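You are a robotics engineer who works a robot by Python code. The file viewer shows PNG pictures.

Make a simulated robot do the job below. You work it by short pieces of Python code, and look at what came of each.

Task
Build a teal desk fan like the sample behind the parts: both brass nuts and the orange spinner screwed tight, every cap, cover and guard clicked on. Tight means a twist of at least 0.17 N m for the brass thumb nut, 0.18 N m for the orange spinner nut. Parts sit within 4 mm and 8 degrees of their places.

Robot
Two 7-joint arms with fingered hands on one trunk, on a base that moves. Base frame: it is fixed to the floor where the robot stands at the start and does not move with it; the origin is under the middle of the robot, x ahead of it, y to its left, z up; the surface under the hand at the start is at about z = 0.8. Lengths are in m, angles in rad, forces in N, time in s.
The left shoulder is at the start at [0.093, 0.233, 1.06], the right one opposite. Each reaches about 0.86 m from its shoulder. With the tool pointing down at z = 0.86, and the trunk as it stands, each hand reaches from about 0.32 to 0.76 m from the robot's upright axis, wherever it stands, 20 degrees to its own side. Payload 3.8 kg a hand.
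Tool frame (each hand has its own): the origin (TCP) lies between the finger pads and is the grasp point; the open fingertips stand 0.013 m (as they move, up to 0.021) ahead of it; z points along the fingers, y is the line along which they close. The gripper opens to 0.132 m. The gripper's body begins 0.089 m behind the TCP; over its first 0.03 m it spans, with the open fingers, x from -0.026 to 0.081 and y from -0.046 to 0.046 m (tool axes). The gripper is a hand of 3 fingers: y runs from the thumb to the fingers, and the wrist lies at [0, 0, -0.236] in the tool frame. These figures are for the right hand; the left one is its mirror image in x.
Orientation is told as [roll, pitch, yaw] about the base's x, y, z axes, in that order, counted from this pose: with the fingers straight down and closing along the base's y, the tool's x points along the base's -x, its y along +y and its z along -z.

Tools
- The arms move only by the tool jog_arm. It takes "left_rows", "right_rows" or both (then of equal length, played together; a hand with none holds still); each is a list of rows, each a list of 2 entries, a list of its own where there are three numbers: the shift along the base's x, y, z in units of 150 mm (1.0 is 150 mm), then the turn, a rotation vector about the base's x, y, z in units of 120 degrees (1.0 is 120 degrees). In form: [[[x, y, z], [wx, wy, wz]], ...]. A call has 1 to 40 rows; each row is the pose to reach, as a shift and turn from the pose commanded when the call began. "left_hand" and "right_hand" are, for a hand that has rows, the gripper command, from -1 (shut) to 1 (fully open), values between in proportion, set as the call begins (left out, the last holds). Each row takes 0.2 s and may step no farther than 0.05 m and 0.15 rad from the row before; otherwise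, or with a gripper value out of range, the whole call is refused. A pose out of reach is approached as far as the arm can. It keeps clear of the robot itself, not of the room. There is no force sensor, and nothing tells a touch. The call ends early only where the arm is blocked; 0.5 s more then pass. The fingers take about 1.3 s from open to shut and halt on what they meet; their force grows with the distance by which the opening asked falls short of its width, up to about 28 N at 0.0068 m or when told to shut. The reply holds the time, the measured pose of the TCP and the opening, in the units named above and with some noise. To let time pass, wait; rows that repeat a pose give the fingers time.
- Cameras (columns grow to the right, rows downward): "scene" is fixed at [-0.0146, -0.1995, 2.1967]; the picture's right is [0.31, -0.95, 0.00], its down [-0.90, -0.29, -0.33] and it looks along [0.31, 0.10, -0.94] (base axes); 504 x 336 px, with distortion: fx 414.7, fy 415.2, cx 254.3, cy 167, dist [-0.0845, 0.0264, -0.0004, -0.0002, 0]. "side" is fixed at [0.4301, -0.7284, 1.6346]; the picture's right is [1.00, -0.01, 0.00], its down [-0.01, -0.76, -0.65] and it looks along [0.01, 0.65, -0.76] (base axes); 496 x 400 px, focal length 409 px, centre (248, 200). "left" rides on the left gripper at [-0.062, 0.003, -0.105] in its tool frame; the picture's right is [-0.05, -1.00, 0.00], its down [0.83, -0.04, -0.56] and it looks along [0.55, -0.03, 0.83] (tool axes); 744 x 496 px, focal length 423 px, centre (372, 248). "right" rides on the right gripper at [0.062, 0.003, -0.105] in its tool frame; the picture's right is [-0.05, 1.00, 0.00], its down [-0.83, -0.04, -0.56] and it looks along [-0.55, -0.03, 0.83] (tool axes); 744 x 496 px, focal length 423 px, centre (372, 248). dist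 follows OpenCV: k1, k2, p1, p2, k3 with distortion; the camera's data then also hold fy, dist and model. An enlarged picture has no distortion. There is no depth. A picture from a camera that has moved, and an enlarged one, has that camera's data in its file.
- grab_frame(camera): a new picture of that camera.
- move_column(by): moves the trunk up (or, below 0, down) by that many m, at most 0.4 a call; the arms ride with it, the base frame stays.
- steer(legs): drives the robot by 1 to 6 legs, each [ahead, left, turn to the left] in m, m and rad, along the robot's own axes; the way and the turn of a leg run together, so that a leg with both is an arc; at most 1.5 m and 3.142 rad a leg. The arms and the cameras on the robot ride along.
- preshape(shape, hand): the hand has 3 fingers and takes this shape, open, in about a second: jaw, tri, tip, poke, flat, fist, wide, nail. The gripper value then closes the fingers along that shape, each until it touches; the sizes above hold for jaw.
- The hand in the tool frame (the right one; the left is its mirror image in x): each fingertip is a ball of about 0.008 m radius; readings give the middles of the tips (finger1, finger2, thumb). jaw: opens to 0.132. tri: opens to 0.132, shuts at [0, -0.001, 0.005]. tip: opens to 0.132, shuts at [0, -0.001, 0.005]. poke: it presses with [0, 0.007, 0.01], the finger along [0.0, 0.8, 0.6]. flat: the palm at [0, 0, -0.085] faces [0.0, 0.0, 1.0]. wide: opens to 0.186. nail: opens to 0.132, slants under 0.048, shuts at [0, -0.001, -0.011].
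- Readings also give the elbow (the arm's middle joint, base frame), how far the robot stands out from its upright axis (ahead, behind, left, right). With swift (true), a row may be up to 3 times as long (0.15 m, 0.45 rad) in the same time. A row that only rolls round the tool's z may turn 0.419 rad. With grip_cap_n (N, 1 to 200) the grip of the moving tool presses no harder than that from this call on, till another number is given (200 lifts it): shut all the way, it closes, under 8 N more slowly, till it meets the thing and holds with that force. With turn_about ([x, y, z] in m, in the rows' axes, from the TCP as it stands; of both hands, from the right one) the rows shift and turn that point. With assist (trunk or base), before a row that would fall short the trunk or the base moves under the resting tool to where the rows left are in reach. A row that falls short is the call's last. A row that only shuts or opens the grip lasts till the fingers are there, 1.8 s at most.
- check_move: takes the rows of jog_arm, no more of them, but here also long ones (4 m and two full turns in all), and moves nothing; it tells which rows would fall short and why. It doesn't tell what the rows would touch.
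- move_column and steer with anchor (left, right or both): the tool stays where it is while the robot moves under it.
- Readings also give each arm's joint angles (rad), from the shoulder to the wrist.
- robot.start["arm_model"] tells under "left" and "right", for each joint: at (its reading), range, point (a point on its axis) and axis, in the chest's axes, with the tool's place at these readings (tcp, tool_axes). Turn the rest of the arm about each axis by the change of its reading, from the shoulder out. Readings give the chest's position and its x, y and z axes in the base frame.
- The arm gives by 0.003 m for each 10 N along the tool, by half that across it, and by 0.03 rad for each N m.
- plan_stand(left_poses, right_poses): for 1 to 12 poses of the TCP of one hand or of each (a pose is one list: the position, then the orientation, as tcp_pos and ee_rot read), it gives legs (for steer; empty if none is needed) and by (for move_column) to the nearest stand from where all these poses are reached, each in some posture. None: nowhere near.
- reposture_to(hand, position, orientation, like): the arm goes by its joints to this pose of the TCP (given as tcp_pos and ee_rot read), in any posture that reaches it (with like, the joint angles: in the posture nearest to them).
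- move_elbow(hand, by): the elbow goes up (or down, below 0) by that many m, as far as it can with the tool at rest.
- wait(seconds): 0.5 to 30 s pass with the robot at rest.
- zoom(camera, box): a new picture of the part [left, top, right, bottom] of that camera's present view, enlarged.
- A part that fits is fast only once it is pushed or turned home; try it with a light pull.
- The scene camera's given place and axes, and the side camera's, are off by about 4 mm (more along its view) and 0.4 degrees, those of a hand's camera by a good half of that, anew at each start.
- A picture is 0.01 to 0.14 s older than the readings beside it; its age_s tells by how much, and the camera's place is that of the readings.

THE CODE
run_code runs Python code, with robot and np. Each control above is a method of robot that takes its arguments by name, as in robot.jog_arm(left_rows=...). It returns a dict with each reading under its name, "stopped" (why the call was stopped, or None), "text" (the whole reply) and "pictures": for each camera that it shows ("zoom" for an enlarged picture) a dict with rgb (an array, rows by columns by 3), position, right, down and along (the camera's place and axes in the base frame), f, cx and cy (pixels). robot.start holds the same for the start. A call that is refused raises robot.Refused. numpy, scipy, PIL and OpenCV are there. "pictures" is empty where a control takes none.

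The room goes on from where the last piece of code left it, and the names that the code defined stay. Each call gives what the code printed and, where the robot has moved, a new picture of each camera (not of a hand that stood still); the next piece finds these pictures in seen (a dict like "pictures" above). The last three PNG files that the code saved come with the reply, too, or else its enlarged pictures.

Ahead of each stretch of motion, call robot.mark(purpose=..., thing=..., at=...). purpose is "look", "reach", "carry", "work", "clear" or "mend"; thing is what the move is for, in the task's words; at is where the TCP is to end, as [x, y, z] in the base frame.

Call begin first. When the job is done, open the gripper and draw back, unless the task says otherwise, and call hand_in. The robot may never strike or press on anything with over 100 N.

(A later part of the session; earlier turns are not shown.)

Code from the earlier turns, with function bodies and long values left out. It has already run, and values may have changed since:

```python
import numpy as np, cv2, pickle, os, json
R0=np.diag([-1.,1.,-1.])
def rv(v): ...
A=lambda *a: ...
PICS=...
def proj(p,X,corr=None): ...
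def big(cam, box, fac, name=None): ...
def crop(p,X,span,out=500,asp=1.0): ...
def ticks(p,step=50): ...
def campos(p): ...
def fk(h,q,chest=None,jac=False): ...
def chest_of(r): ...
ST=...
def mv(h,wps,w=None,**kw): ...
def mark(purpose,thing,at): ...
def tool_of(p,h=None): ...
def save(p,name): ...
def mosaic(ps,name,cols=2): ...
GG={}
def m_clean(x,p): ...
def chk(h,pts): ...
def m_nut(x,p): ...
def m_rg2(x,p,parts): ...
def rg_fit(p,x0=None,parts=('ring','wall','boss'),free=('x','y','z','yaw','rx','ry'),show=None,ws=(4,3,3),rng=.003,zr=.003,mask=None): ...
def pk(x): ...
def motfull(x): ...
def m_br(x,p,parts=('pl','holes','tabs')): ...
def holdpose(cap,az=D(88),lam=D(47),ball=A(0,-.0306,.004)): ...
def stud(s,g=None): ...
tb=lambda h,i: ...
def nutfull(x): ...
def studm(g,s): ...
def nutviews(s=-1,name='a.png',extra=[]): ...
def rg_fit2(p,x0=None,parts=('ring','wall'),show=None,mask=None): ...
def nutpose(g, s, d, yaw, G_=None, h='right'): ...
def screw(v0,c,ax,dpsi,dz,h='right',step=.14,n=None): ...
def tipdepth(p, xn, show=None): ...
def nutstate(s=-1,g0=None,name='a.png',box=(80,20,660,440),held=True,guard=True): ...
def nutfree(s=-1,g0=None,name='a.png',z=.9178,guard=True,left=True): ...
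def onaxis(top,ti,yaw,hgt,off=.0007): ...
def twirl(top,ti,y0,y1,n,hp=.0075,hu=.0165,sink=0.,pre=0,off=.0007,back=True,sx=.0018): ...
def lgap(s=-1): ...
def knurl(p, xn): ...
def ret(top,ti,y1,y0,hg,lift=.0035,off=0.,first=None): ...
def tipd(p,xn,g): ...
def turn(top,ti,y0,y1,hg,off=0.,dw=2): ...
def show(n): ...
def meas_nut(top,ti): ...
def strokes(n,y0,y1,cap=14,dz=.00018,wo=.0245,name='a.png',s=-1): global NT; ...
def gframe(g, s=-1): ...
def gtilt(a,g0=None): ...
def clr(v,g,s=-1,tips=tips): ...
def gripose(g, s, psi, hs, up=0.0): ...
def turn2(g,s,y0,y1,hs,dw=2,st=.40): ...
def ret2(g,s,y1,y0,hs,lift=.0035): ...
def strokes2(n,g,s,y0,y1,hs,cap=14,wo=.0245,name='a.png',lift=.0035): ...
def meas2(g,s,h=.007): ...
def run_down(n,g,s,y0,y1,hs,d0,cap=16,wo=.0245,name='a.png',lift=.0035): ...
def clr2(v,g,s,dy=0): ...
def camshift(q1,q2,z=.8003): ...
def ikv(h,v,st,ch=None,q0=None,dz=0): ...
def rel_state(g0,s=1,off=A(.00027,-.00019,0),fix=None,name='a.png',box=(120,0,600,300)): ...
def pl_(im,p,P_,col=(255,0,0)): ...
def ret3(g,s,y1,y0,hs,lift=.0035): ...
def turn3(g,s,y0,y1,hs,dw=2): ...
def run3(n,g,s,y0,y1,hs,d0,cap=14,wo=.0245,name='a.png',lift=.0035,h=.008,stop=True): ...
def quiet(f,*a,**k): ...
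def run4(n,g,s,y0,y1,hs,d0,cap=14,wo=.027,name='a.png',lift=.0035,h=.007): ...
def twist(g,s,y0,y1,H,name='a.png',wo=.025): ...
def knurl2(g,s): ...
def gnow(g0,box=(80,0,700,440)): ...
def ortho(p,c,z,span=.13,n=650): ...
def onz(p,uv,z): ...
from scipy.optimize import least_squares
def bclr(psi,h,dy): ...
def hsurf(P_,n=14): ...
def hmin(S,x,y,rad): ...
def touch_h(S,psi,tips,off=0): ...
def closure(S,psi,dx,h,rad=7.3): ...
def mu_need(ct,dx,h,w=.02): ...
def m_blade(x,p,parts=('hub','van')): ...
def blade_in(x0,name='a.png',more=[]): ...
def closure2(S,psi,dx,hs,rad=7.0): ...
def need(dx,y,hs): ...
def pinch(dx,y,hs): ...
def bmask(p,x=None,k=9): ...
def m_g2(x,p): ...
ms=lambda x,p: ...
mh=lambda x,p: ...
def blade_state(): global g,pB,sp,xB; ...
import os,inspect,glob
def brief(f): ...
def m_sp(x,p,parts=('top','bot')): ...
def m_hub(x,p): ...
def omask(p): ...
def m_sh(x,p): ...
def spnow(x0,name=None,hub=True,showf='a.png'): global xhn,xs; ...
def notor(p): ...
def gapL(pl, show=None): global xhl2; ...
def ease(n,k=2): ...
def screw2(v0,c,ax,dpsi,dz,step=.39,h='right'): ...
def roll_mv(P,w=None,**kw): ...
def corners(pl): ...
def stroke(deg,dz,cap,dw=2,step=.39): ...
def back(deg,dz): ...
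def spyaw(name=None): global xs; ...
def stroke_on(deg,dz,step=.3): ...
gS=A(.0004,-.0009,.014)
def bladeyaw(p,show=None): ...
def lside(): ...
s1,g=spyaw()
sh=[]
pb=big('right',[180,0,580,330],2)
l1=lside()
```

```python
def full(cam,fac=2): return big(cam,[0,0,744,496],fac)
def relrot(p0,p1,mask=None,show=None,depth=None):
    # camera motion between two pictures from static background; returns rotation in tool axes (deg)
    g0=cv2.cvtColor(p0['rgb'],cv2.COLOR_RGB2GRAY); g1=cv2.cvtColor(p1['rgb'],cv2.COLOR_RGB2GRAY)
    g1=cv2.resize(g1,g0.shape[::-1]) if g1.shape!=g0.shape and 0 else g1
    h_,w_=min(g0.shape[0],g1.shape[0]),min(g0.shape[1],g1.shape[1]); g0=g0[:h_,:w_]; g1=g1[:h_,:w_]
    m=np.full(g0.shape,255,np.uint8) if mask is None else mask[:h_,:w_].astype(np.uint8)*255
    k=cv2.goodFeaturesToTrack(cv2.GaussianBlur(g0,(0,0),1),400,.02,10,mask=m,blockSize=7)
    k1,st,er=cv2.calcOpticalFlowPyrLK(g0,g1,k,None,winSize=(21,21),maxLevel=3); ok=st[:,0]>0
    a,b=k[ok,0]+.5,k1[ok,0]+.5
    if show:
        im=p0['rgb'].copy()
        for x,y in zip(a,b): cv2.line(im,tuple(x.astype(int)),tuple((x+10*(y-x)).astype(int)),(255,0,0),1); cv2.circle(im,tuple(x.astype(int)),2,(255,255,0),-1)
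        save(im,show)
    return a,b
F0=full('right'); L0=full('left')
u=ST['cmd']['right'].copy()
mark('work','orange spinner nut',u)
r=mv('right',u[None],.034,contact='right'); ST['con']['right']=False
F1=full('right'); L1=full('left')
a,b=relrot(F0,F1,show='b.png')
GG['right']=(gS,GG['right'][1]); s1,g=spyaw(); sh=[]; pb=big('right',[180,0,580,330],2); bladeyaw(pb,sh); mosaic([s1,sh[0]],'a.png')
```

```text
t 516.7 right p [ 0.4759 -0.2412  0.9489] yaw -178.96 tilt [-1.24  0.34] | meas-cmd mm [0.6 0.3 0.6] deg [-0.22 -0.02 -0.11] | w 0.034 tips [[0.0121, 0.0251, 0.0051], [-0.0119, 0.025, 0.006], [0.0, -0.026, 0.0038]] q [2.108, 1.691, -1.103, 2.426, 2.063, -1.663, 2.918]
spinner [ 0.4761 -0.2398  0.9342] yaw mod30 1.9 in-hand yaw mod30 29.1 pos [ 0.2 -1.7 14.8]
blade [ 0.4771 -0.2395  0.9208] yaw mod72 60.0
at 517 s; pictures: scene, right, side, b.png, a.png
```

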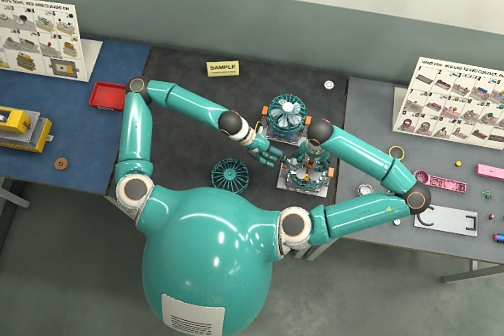

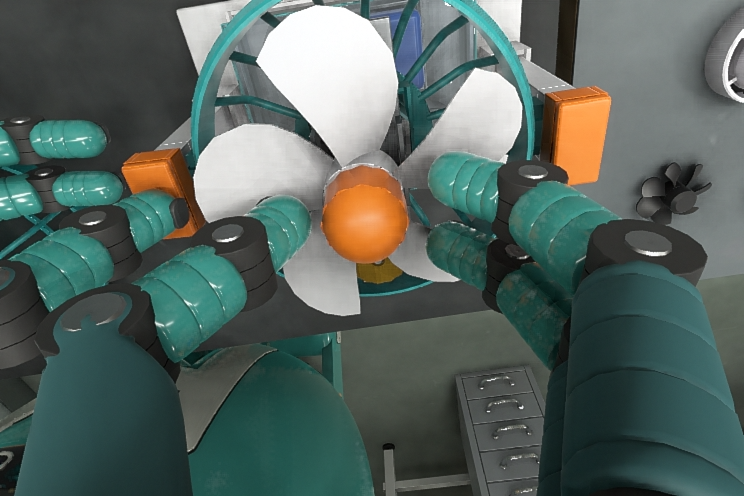

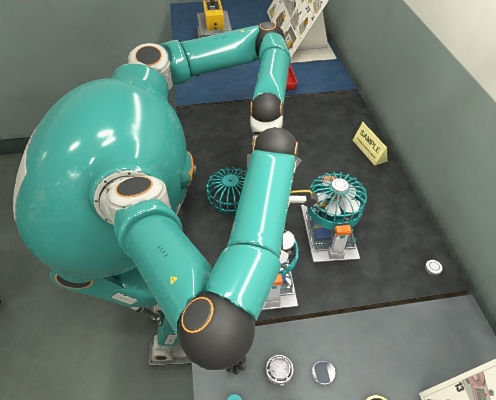

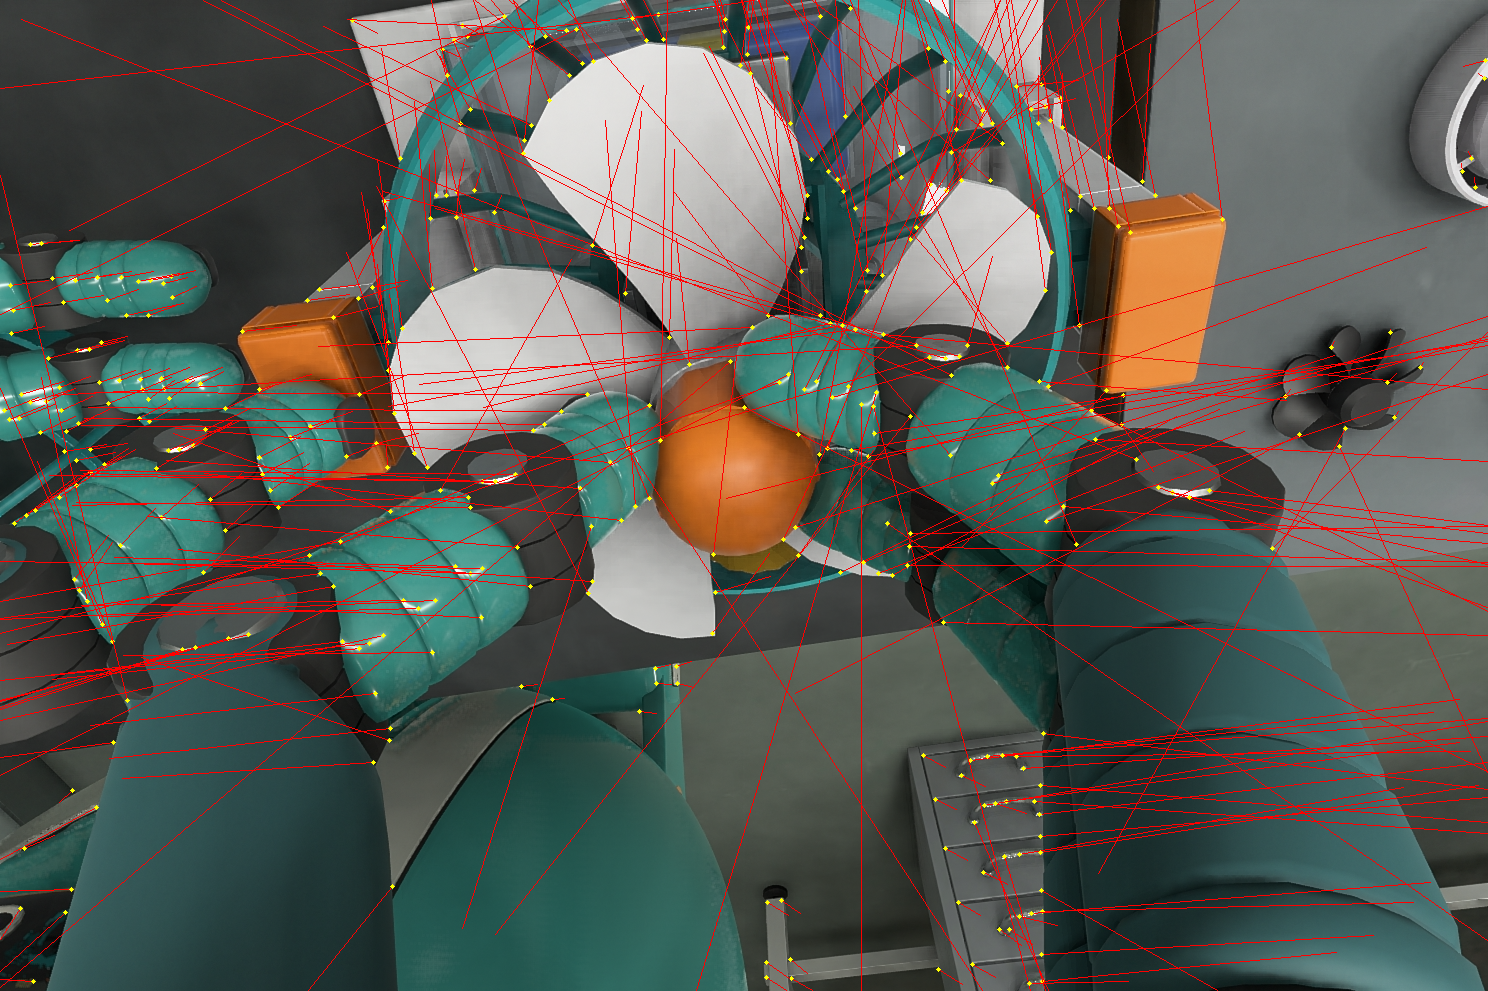

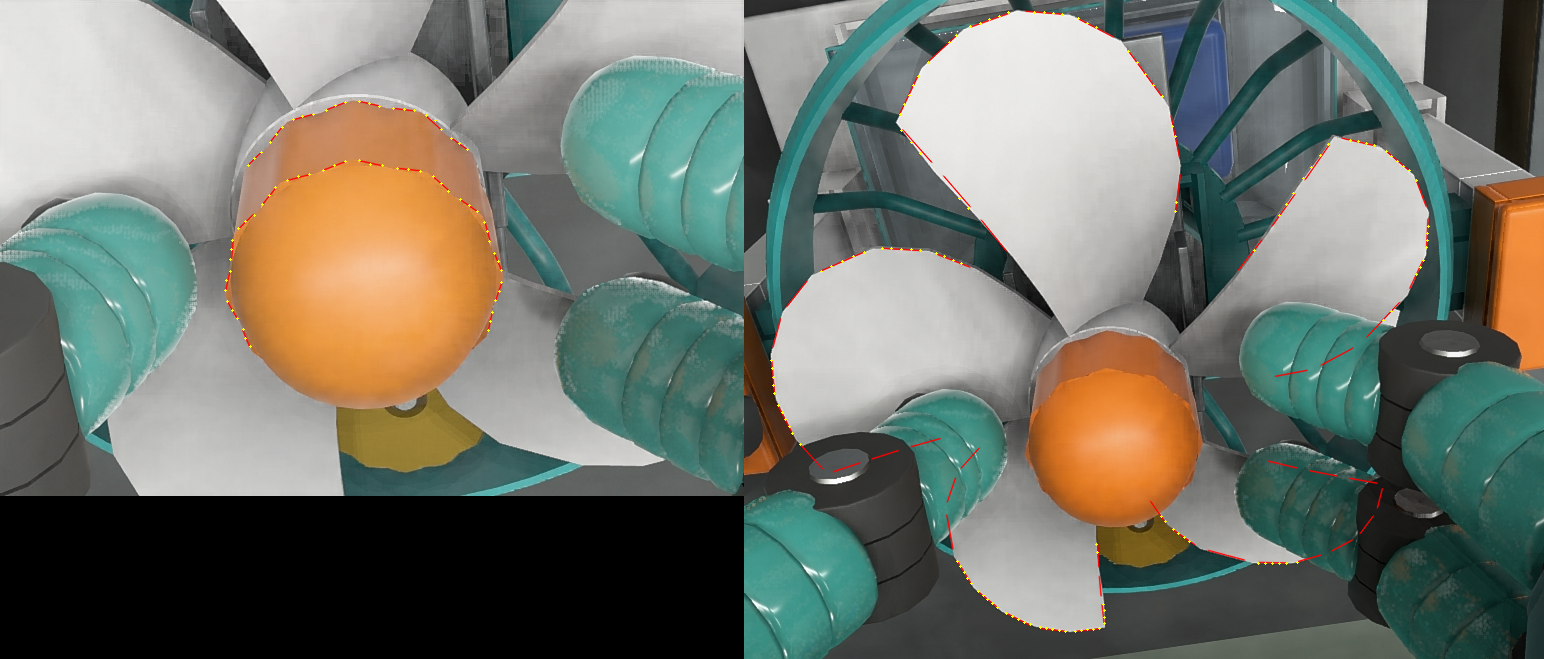

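```python
def patchflow(p0,p1,pts,rad=22):
    g0=cv2.GaussianBlur(cv2.cvtColor(p0['rgb'],cv2.COLOR_RGB2GRAY).astype(np.float32),(0,0),1.2); g1=cv2.GaussianBlur(cv2.cvtColor(p1['rgb'],cv2.COLOR_RGB2GRAY).astype(np.float32),(0,0),1.2); out=[]
    for x,y in pts:
        t=g0[y-rad:y+rad,x-rad:x+rad]; M=np.float32([[1,0,x-rad],[0,1,y-rad]])
        try: cc,M=cv2.findTransformECC(t,g1,M,cv2.MOTION_TRANSLATION,(3,100,1e-6),None,1); out.append((M[0,2]-x+rad,M[1,2]-y+rad,cc))
        except Exception: out.append((np.nan,np.nan,0))
    return np.array(out)
pts=[(1340,345),(1300,390),(1400,360),(1330,430),(1460,190),(1440,100),(925,760),(975,770),(985,810),(960,900),(1000,860),(776,895),(780,965),(670,675),(355,25),(1040,95),(1150,40)]
zs=[.81,.81,.81,.81,.81,.81,.3,.3,.35,.45,.4,.0,.2,.1,.805,.82,.8]
fl=patchflow(F0,F1,pts)
for p_,f_ in zip(pts,fl): print(p_,f_.round(2))
def solve(p0,pts,zs,fl,use):
    X=np.array([onz(p0,p,z) for p,z in zip(pts,zs)])[use]; tp,R=tool_of(p0); uv=(np.array(pts)+fl[:,:2])[use]
    def res(v):
        Xn=tp+(X-tp-R@v[:3])@rv(R@v[3:]); return np.r_[((proj(p0,Xn)-uv)/.2).ravel(),v[:3]/.001]
    s=least_squares(res,np.zeros(6),x_scale=1e-3,loss='soft_l1'); sd=np.sqrt(np.diag(np.linalg.inv(s.jac.T@s.jac)))
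    print('shift mm',(s.x[:3]*1000).round(2),'rot deg (tool)',np.degrees(s.x[3:]).round(3),'sd',np.degrees(sd[3:]).round(3),'rms',np.std(s.fun).round(2),'-> twist Nm %.3f'%(s.x[5]/.03)); return s.x
use=np.array([fl[i,2]>.9 and i<14 for i in range(len(pts))]); solve(F0,pts,zs,fl,use)
```

```text
(1340, 345) [ 0.37 -0.55  1.  ]
(1300, 390) [ 0.46 -0.7   1.  ]
(1400, 360) [ 0.43 -0.51  1.  ]
(1330, 430) [ 0.79 -1.16  0.93]
(1460, 190) [-0.17 -0.73  1.  ]
(1440, 100) [-0.71 -0.25  1.  ]
(925, 760) [2.17 1.14 0.99]
(975, 770) [2.84 1.09 0.98]
(985, 810) [2.28 1.17 0.98]
(960, 900) [2.2  1.32 0.99]
(1000, 860) [2.85 1.11 0.98]
(776, 895) [2.01 1.22 1.  ]
(780, 965) [2.05 1.51 1.  ]
(670, 675) [ 1.55 -0.27  0.99]
(355, 25) [2.37 1.16 1.  ]
(1040, 95) [-0.21 -0.69  0.96]
(1150, 40) [ 0.09 -5.91  1.  ]
shift mm [ 0.05 -0.06 -1.13] rot deg (tool) [0.131 0.11  0.082] sd [0.045 0.009 0.024] rms 1.54 -> twist Nm 0.047
at 517 s; pictures: none, as the robot has not moved
```

```python
LG=ST['log'][-22:]
for l in LG:
    q=np.array(l['right_joint angles']); P_,R=fk('right',q,chest_of(l)); y=np.degrees(np.arctan2((R@R0.T)[1,0],(R@R0.T)[0,0]))
    print('%.1f'%l['t'],l['left_joint angles'],'| R yaw fk %.2f read %.2f'%(y,np.degrees(l['right_ee_rot'][2])),P_.round(4),l['right_joint angles'])
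print(ST['r']['text'])
```

```text
461.9 [2.032, 0.787, -1.278, 2.162, -1.6, 0.805, 0.133] | R yaw fk 154.85 read 154.87 [ 0.4742 -0.24    0.9857] [1.955, 1.613, -0.763, 2.339, 2.168, -1.843, -2.847]
463.0 [2.032, 0.789, -1.274, 2.164, -1.6, 0.801, 0.134] | R yaw fk 154.79 read 154.87 [ 0.4768 -0.2407  0.9636] [1.894, 1.628, -0.775, 2.375, 2.112, -1.791, -2.862]
464.2 [2.028, 0.787, -1.276, 2.162, -1.602, 0.798, 0.133] | R yaw fk 154.94 read 154.87 [ 0.4757 -0.2402  0.9546] [1.888, 1.635, -0.812, 2.395, 2.087, -1.759, -2.868]
465.0 [2.028, 0.787, -1.276, 2.162, -1.604, 0.798, 0.133] | R yaw fk 154.89 read 154.87 [ 0.4754 -0.2404  0.9521] [1.88, 1.639, -0.812, 2.402, 2.08, -1.751, -2.868]
468.8 [2.028, 0.787, -1.278, 2.162, -1.604, 0.798, 0.133] | R yaw fk -174.92 read -174.87 [ 0.4763 -0.2408  0.9514] [2.21, 1.695, -1.201, 2.417, 2.075, -1.655, 2.838]
473.7 [2.025, 0.787, -1.279, 2.162, -1.606, 0.796, 0.131] | R yaw fk 157.25 read 157.28 [ 0.476  -0.2396  0.9508] [1.847, 1.632, -0.778, 2.403, 2.077, -1.756, -2.904]
478.6 [2.025, 0.787, -1.279, 2.162, -1.606, 0.798, 0.131] | R yaw fk -175.13 read -175.04 [ 0.4762 -0.2406  0.9499] [2.197, 1.695, -1.187, 2.424, 2.072, -1.656, 2.848]
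483.5 [2.032, 0.789, -1.274, 2.164, -1.6, 0.801, 0.133] | R yaw fk 157.01 read 156.99 [ 0.4755 -0.2403  0.9511] [1.885, 1.634, -0.808, 2.4, 2.086, -1.759, -2.899]
488.3 [2.028, 0.787, -1.278, 2.162, -1.604, 0.799, 0.133] | R yaw fk -175.10 read -174.98 [ 0.4759 -0.2404  0.9524] [2.173, 1.686, -1.155, 2.414, 2.075, -1.669, 2.85]
493.2 [2.026, 0.787, -1.278, 2.162, -1.604, 0.798, 0.133] | R yaw fk 157.28 read 157.39 [ 0.4752 -0.2402  0.9515] [1.848, 1.627, -0.777, 2.402, 2.073, -1.763, -2.901]
493.9 [2.026, 0.787, -1.278, 2.162, -1.604, 0.798, 0.133] | R yaw fk 157.25 read 157.33 [ 0.4735 -0.2409  0.9502] [1.843, 1.634, -0.775, 2.41, 2.073, -1.756, -2.901]
498.2 [2.025, 0.785, -1.279, 2.162, -1.606, 0.796, 0.131] | R yaw fk -103.00 read -103.08 [ 0.4751 -0.2409  0.9482] [2.087, 1.71, -1.07, 2.44, 2.061, -1.649, 1.59]
500.0 [2.026, 0.787, -1.279, 2.162, -1.606, 0.798, 0.131] | R yaw fk -177.05 read -177.04 [ 0.475  -0.2416  0.949 ] [2.169, 1.695, -1.162, 2.429, 2.066, -1.655, 2.885]
503.8 [2.028, 0.787, -1.278, 2.164, -1.604, 0.798, 0.133] | R yaw fk 28.40 read 28.30 [ 0.4752 -0.237   0.9501] [1.986, 1.693, -0.949, 2.416, 2.087, -1.672, -0.702]
504.2 [2.028, 0.787, -1.278, 2.164, -1.604, 0.798, 0.133] | R yaw fk 28.22 read 28.25 [ 0.4757 -0.2389  0.9478] [1.979, 1.698, -0.953, 2.416, 2.082, -1.669, -0.707]
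507.1 [2.028, 0.787, -1.278, 2.164, -1.604, 0.798, 0.133] | R yaw fk -16.76 read -16.79 [ 0.476  -0.2388  0.9477] [1.99, 1.712, -0.962, 2.428, 2.075, -1.653, 0.075]
508.8 [2.023, 0.785, -1.281, 2.162, -1.607, 0.796, 0.131] | R yaw fk -47.07 read -47.27 [ 0.4757 -0.2412  0.9476] [2.025, 1.716, -1.009, 2.436, 2.065, -1.642, 0.604]
510.7 [2.023, 0.785, -1.281, 2.162, -1.607, 0.796, 0.131] | R yaw fk -91.96 read -91.85 [ 0.4769 -0.2419  0.9476] [2.039, 1.702, -1.021, 2.435, 2.056, -1.658, 1.4]
512.4 [2.021, 0.785, -1.281, 2.162, -1.607, 0.794, 0.131] | R yaw fk -127.13 read -127.02 [ 0.4772 -0.2432  0.9472] [2.093, 1.702, -1.086, 2.438, 2.053, -1.655, 2.014]
513.7 [2.021, 0.785, -1.281, 2.162, -1.607, 0.794, 0.131] | R yaw fk -151.80 read -151.78 [ 0.4762 -0.2428  0.9473] [2.1, 1.696, -1.093, 2.436, 2.058, -1.66, 2.449]
515.3 [2.021, 0.785, -1.281, 2.162, -1.607, 0.794, 0.131] | R yaw fk -178.90 read -178.88 [ 0.4766 -0.2425  0.9473] [2.107, 1.688, -1.105, 2.426, 2.063, -1.665, 2.92]
516.7 [2.021, 0.785, -1.283, 2.162, -1.607, 0.794, 0.131] | R yaw fk -178.90 read -178.99 [ 0.477  -0.2422  0.9483] [2.108, 1.691, -1.103, 2.426, 2.063, -1.663, 2.918]
t: 516.7
left_tcp_pos: [0.4679, -0.1392, 0.9001]
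left_ee_rot: [-0.77, -0.004, -0.06]
left_width: 0.0444
left_shape: jaw
left_fingertips: [[-0.0123, 0.0297, 0.0048], [0.0125, 0.0299, 0.0056], [0.0003, -0.0315, 0.0038]]
left_joint angles: [2.021, 0.785, -1.283, 2.162, -1.607, 0.794, 0.131]
left_elbow: [0.4906, 0.3252, 1.0705]
right_tcp_pos: [0.4757, -0.2417, 0.9496]
right_ee_rot: [0.021, -0.006, -3.124]
right_width: 0.034
right_shape: jaw
right_fingertips: [[0.0121, 0.0251, 0.0051], [-0.0119, 0.025, 0.006], [0.0, -0.026, 0.0038]]
right_joint angles: [2.108, 1.691, -1.103, 2.426, 2.063, -1.663, 2.918]
right_elbow: [0.3923, -0.5197, 1.1534]
right joints allow a turn about the tool's z of: [0.0, -5.934]
trunk travel left (down, up): [-0.347, 0.135]
robot x, y, heading: [0.1202, -0.0292, 0.104]
stands out: [0.467, 0.28, 0.371, 0.58]
chest position: [0.1671, -0.0257, 1.0476]
chest axes: [[0.869, 0.0883, -0.4868], [-0.1013, 0.9949, -0.0003], [0.4843, 0.0496, 0.8735]]
at 517 s; pictures: none, as the robot has not moved
```

```python
u=ST['cmd']['right'].copy(); print(np.degrees(u[3]))
gS=A(.0002,-.0015,.0145)
r=back(-72-np.degrees(u[3]),-.0006)
GG['right']=(gS,GG['right'][1]); s0,g=spyaw(); GG['right']=g
sh=[]; pb=big('right',[180,0,580,330],2); bladeyaw(pb,sh)
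mosaic([s0,ticks(lside())],'a.png')
```

```text
-178.74295365406135
t 518.7 right p [ 0.4767 -0.2408  0.9477] yaw -72.03 tilt [ 0.11 -0.87] | meas-cmd mm [ 0.1 -1.3 -0.1] deg [-0.05  0.04 -0.42] | w 0.0334 tips [[0.0121, 0.0251, 0.0051], [-0.0119, 0.025, 0.006], [0.0, -0.026, 0.0038]] q [2.058, 1.714, -1.042, 2.44, 2.056, -1.646, 1.045]
spinner [ 0.4751 -0.2398  0.9336] yaw mod30 2.0 in-hand yaw mod30 15.9 pos [ 1.5 -1.4 14.1]
blade [ 0.4755 -0.2389  0.9204] yaw mod72 60.4
at 519 s; pictures: scene, right, side, a.png
```

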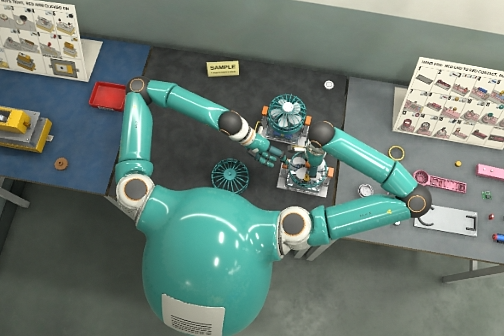

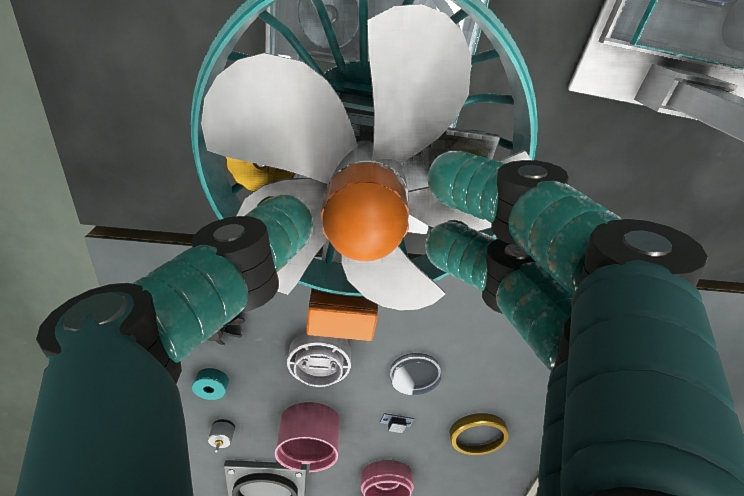

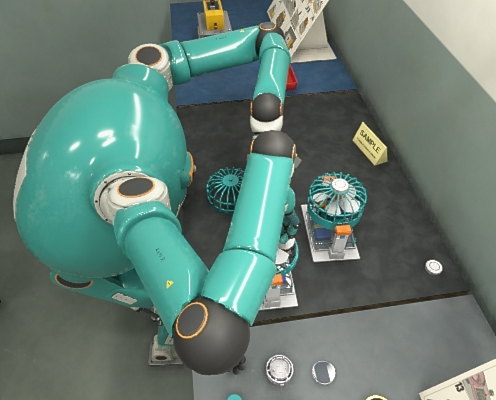

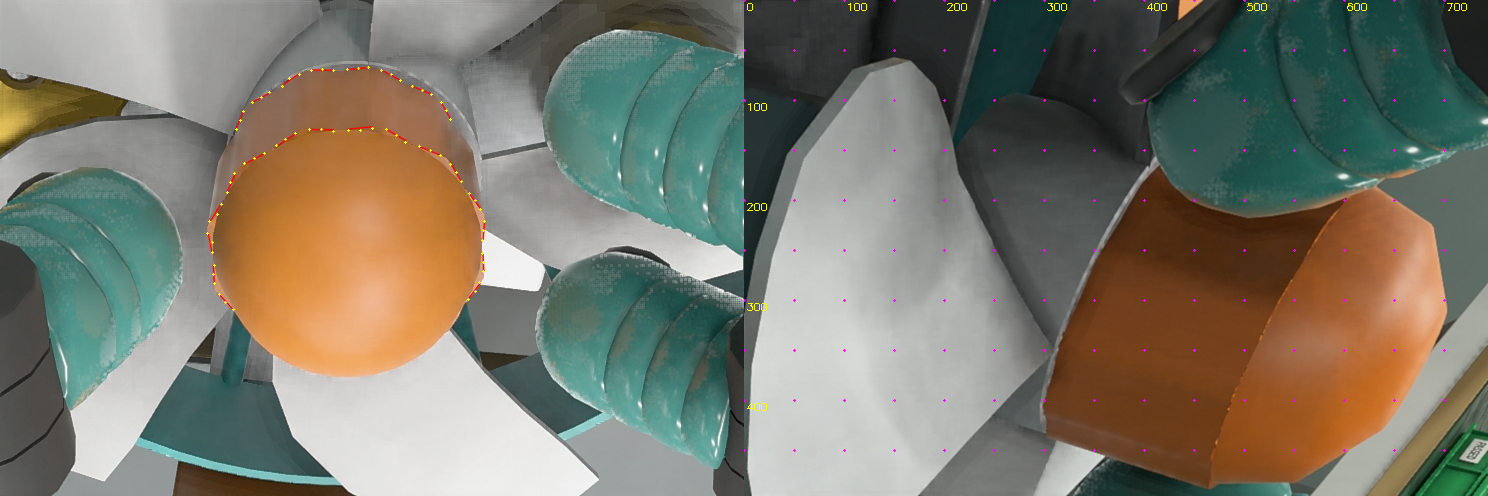

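```python
gS=A(.001,-.0014,.0142)
r=stroke(14,0,200,dw=3,step=.1)
GG['right']=(gS,GG['right'][1])
s1,g=spyaw(); sh=[]; pb=big('right',[180,0,580,330],2); bladeyaw(pb,sh); mosaic([s1,sh[0],ticks(lside())],'a.png')
```

```text
t 521.5 right p [ 0.4765 -0.2409  0.9477] yaw -85.63 tilt [-0.14 -0.82] | meas-cmd mm [-0.   0.2  0. ] deg [0.4  0.07 0.08] | w 0.0167 tips [[0.0119, 0.016, 0.0051], [-0.0119, 0.0146, 0.0045], [-0.0007, -0.0166, 0.0031]] q [2.061, 1.707, -1.045, 2.44, 2.056, -1.648, 1.288]
spinner [ 0.4775 -0.2398  0.9347] yaw mod30 0.7 in-hand yaw mod30 3.6 pos [ 1.1  0.9 13. ]
blade [ 0.4767 -0.2393  0.9207] yaw mod72 58.5
at 521 s; pictures: scene, right, side, a.png
```

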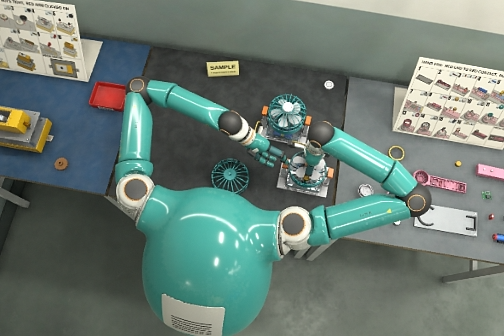

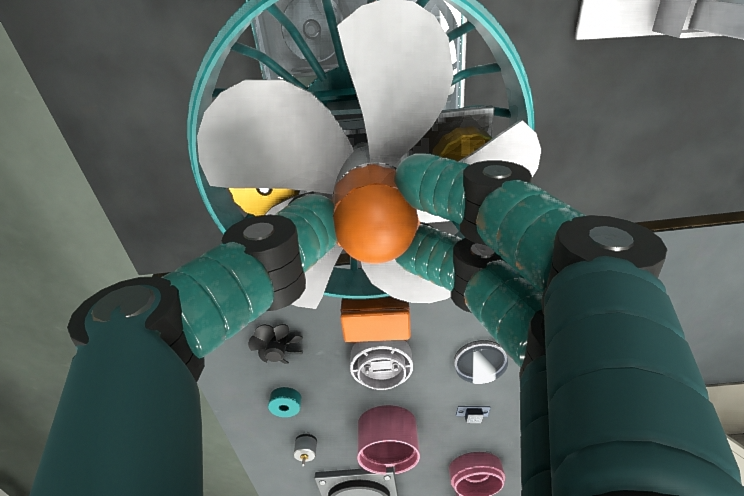

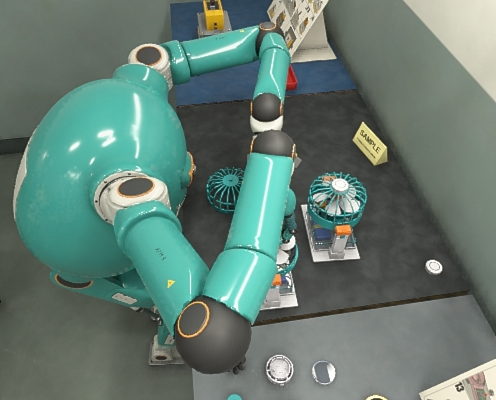

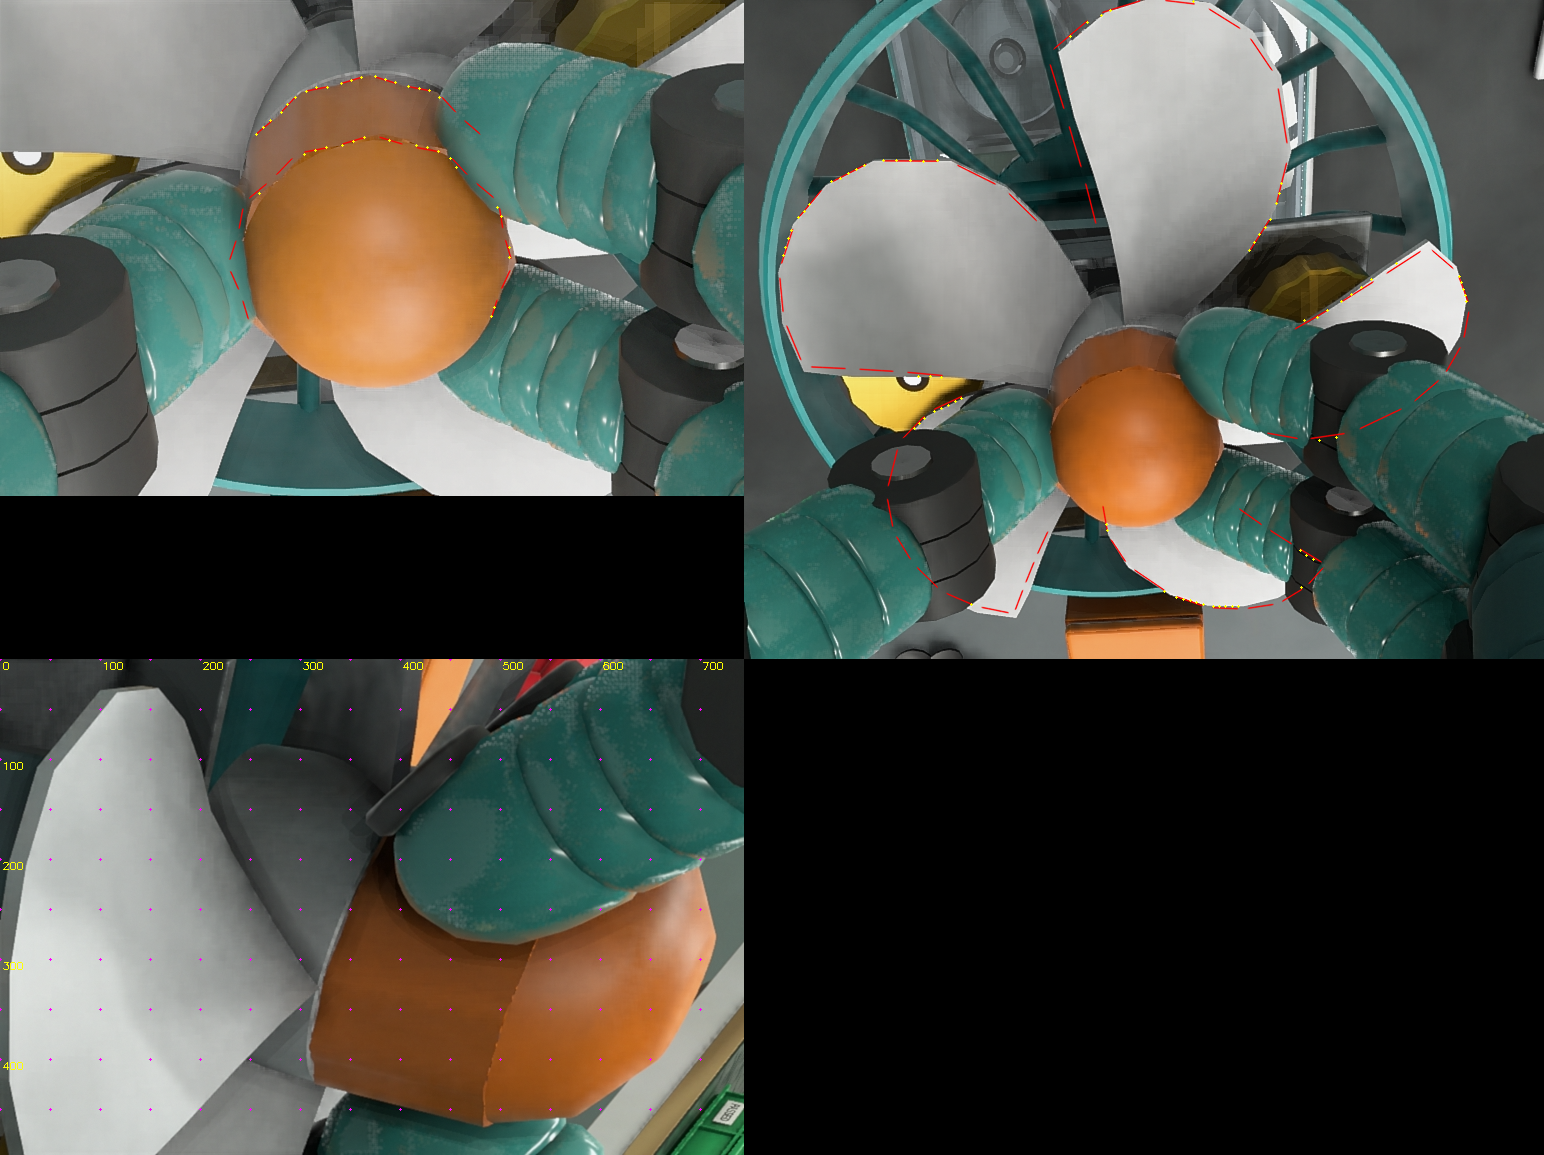

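```python
Fa=full('right'); ua=ST['cmd']['right'].copy(); la=ST['log'][-1]
gS=A(.001,.0002,.0138); GG['right']=g
r=stroke_on(8,0,.07)
Fb=full('right'); ub=ST['cmd']['right'].copy()
s1,g=spyaw(); mosaic([s1,ticks(lside())],'a.png'); save(ticks(Fb),'b.png')
```

```text
t 522.5 right p [ 0.4765 -0.2405  0.9473] yaw -93.18 tilt [-0.37 -0.64] | meas-cmd mm [ 0.1  0.5 -0.4] deg [0.85 0.02 0.24] | w 0.0166 tips [[0.0119, 0.016, 0.0051], [-0.0122, 0.0142, 0.0046], [-0.0007, -0.0166, 0.0031]] q [2.065, 1.7, -1.049, 2.436, 2.058, -1.655, 1.424]
spinner [ 0.4779 -0.2389  0.9331] yaw mod30 28.2 in-hand yaw mod30 28.6 pos [ 1.8  1.2 14.2]
at 522 s; pictures: scene, right, side, a.png, b.png
```

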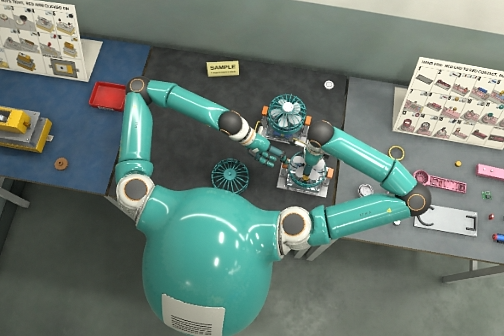

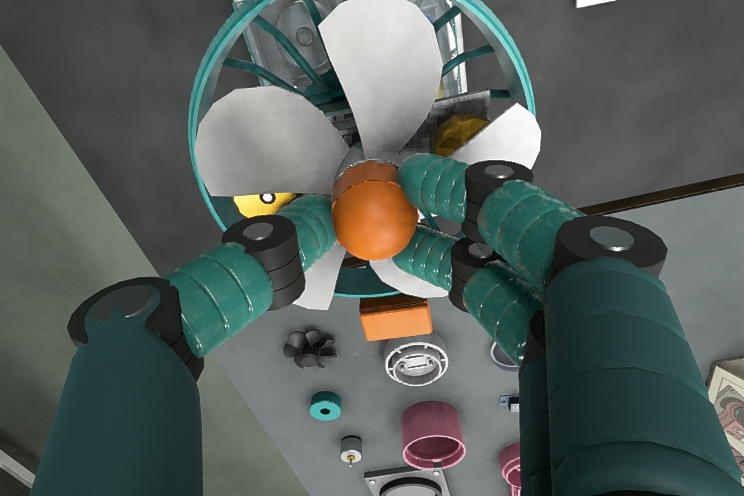

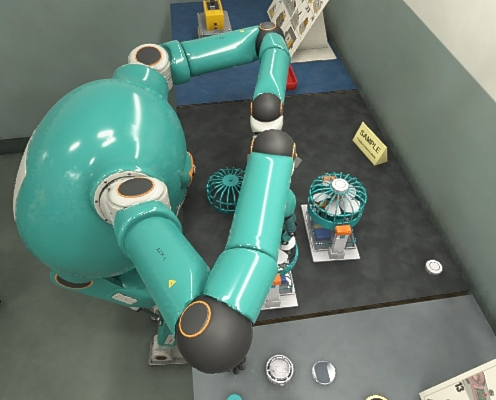

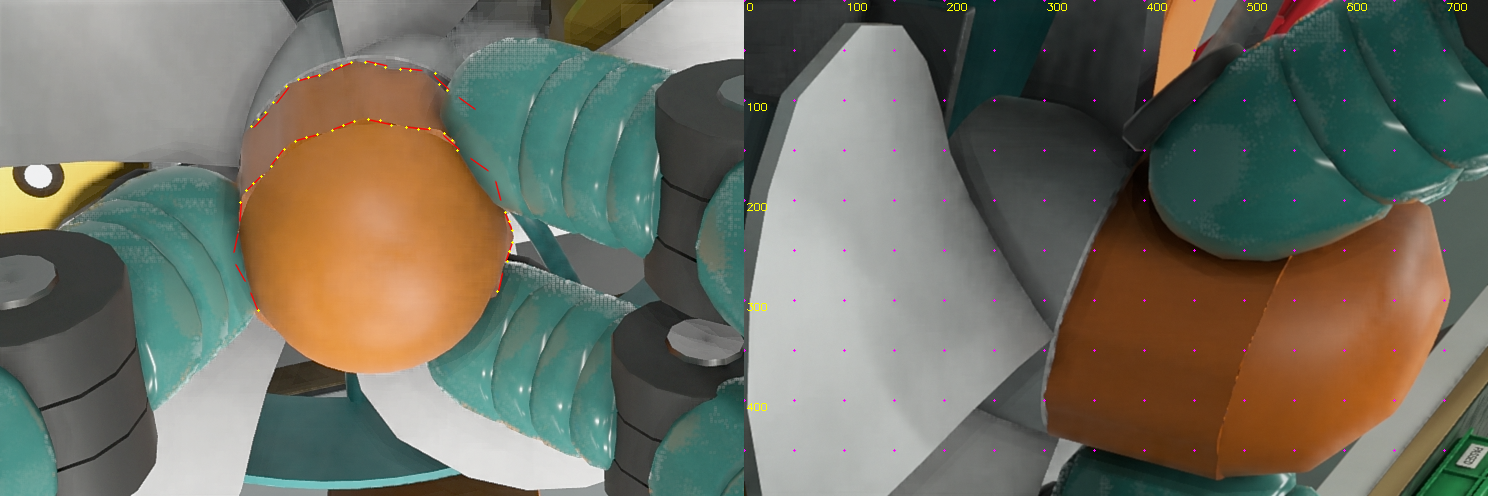

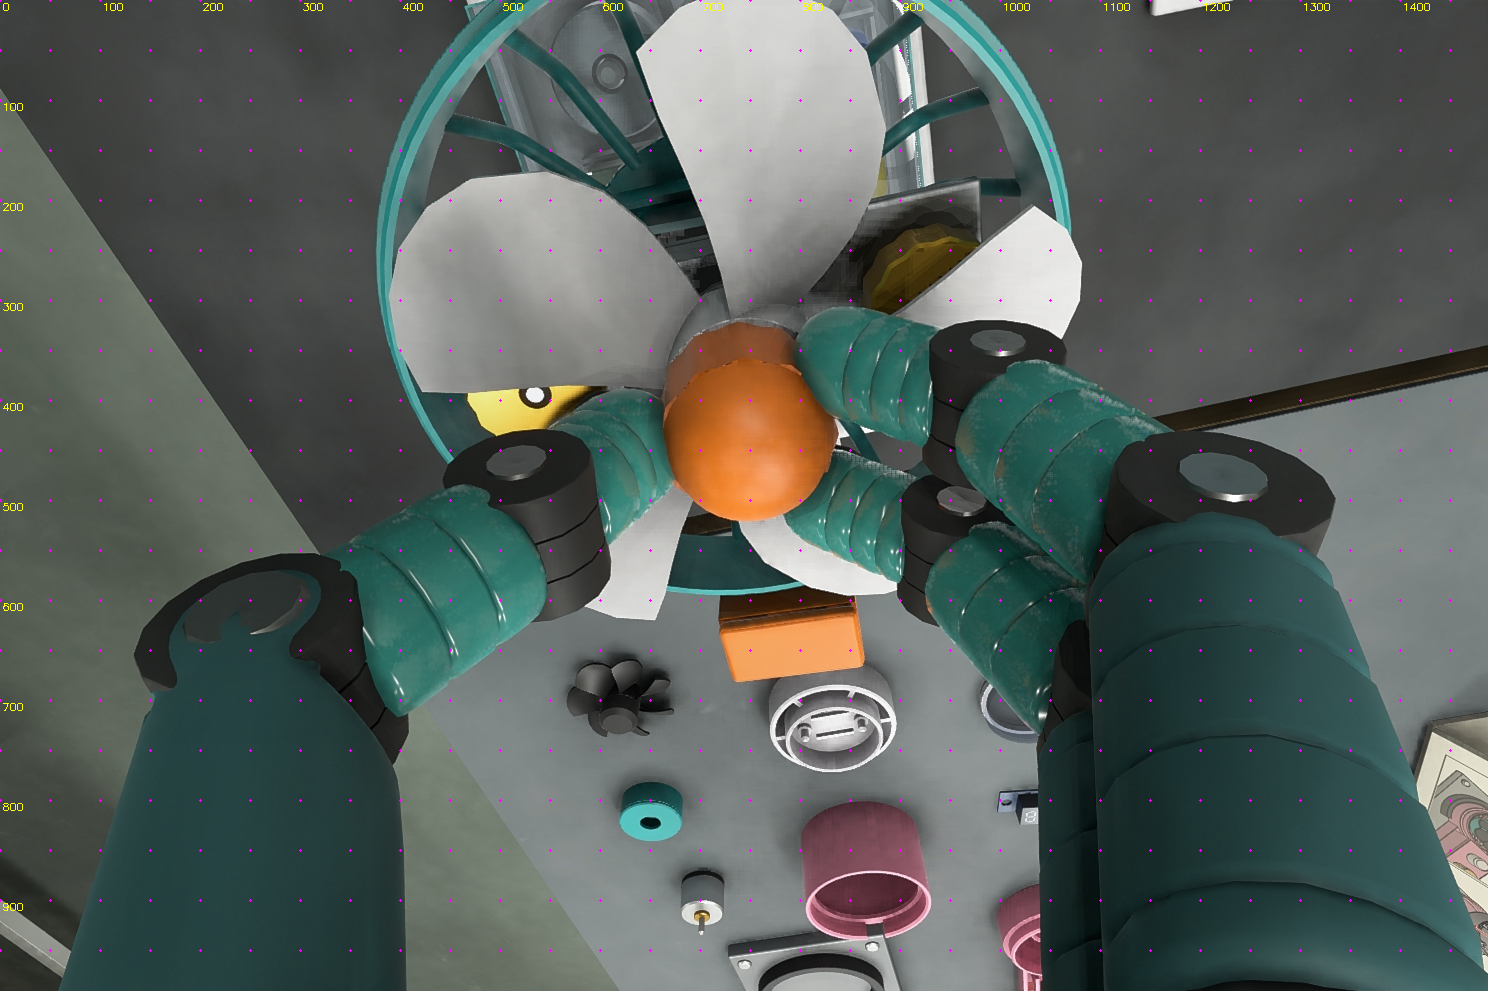

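```python
u=ST['cmd']['right'].copy()
mark('clear','orange spinner nut',u)
r=mv('right',u[None],.038,contact='right'); ST['con']['right']=False
Fc=full('right')
pts=[(620,690),(650,815),(702,905),(830,730),(865,900),(745,962),(872,946),(1008,800),(1005,915),(1160,24),(1440,760),(1450,850),(30,945),(1000,710)]
zs=[.81,.81,.82,.82,.84,.81,.81,.805,.82,.805,.9,.85,.1,.81]
fl=patchflow(Fb,Fc,pts)
for p_,f_ in zip(pts,fl): print(p_,f_.round(2))
solve(Fb,pts,zs,fl,fl[:,2]>.95)
GG['right']=(A(.001,-.0014,.0142),GG['right'][1]); s1,g=spyaw(); sh=[]; pb=big('right',[180,0,580,330],2); bladeyaw(pb,sh); mosaic([s1,sh[0]],'a.png')
print(os.path.getsize('printed.txt'))
```

```text
t 524.0 right p [ 0.4769 -0.2416  0.9467] yaw -94.15 tilt [-0.44 -0.73] | meas-cmd mm [ 0.5 -0.6 -1.1] deg [-0.12 -0.05  0.15] | w 0.0458 tips [[0.0123, 0.0277, 0.0047], [-0.0119, 0.029, 0.0041], [0.0006, -0.0324, 0.0042]] q [2.065, 1.703, -1.051, 2.438, 2.054, -1.653, 1.44]
(620, 690) [6.07 1.27 1.  ]
(650, 815) [8.89 0.85 1.  ]
(702, 905) [10.63  0.17  1.  ]
(830, 730) [ 7.26 -1.7   0.99]
(865, 900) [10.55 -1.78  1.  ]
(745, 962) [11.91 -0.49  1.  ]
(872, 946) [11.9  -1.97  1.  ]
(1008, 800) [ 9.92 -4.14  1.  ]
(1005, 915) [12.06 -3.74  1.  ]
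(1160, 24) [nan nan  0.]
(1440, 760) [-36.93 -24.36   0.38]
(1450, 850) [-12.9    4.83   0.75]
(30, 945) [nan nan  0.]
(1000, 710) [5.91 5.44 0.54]
shift mm [-0.69  0.69  0.76] rot deg (tool) [-0.134 -0.085  1.069] sd [0.037 0.034 0.027] rms 0.35 -> twist Nm 0.622
spinner [ 0.4734 -0.2389  0.9311] yaw mod30 4.9 in-hand yaw mod30 20.9 pos [ 2.6 -3.9 15.5]
blade [ 0.4738 -0.2377  0.9203] yaw mod72 58.0
0
at 524 s; pictures: scene, right, side, a.png
```

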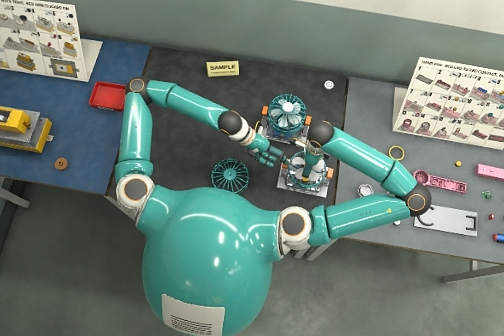

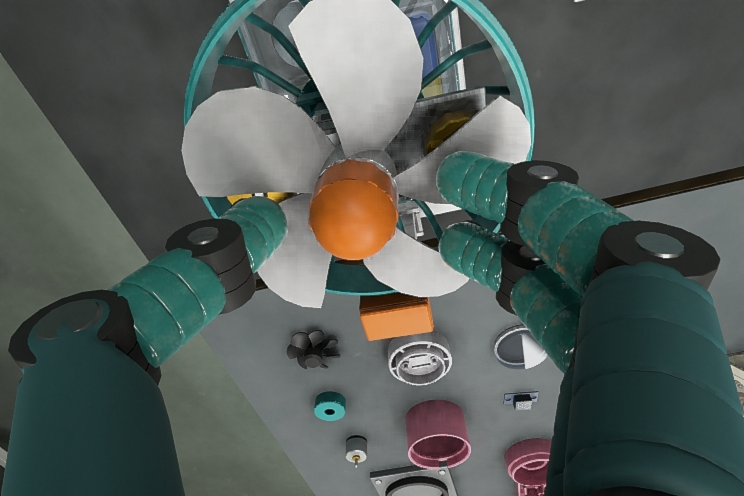

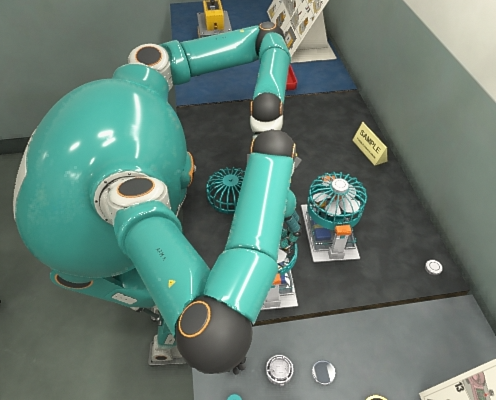

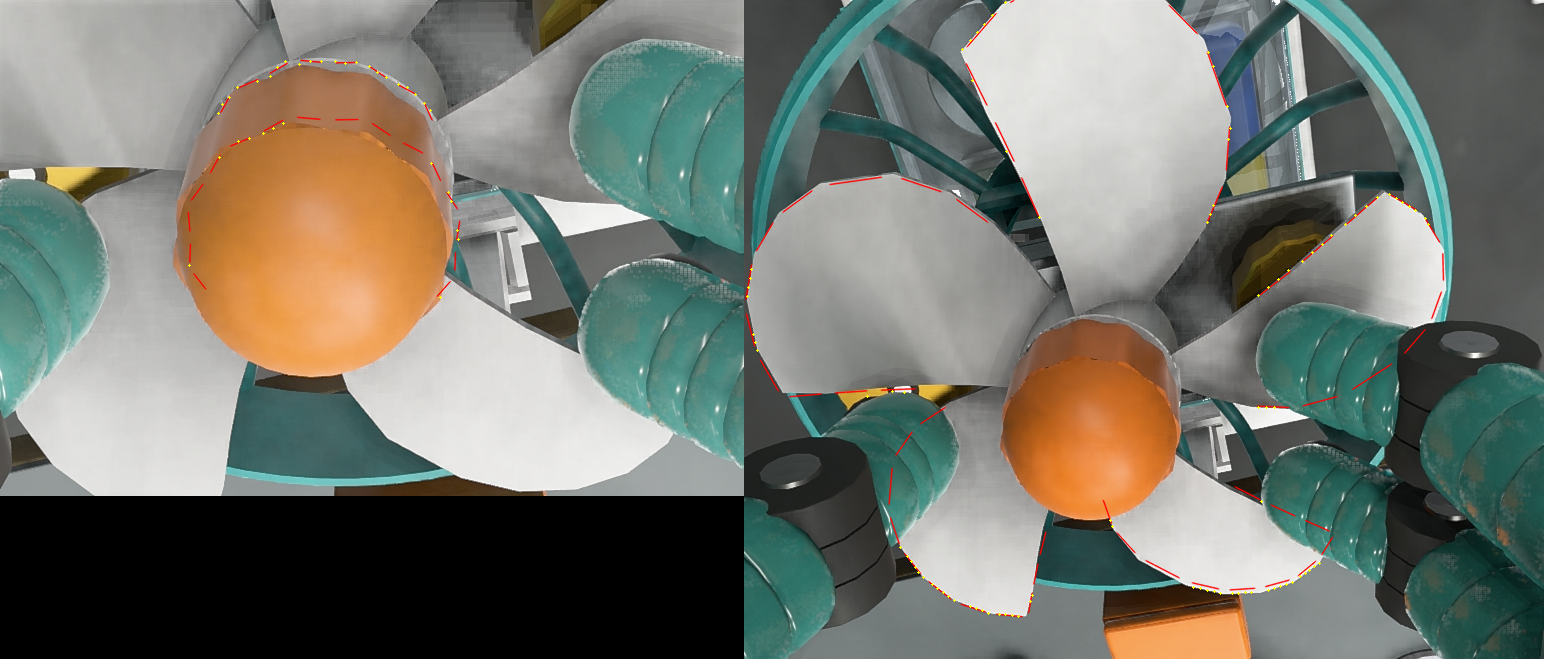

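```python
for n in ['left_fg2','left_fg3','r_sam','r_sam2','sam_l']:
    p=PICS[n]; print(n,p['cam'],p['rgb'].shape,campos(p).round(3),round(p['f']))
FGc=A(.3884,.0055,.83); SMc=A(.636,-.118,.94)
mosaic([crop('left_fg2',FGc,.18,800),crop('left_fg3',FGc,.18,800)],'a.png')
mosaic([crop('r_sam',SMc,.2,800),crop('r_sam2',SMc,.2,800),crop('sam_l',SMc,.2,800),crop('s_now',SMc,.2,800)],'b.png')
```

```text
left_fg2 left (615, 744, 3) [ 0.48  -0.222  1.052] 1058
left_fg3 left (640, 744, 3) [0.58  0.034 0.985] 1058
r_sam right (498, 744, 3) [ 0.658 -0.312  0.963] 1270
r_sam2 right (496, 744, 3) [ 0.441 -0.274  1.081] 1378
sam_l left (1319, 744, 3) [ 0.48  -0.222  1.052] 1693
at 524 s; pictures: a.png, b.png
```

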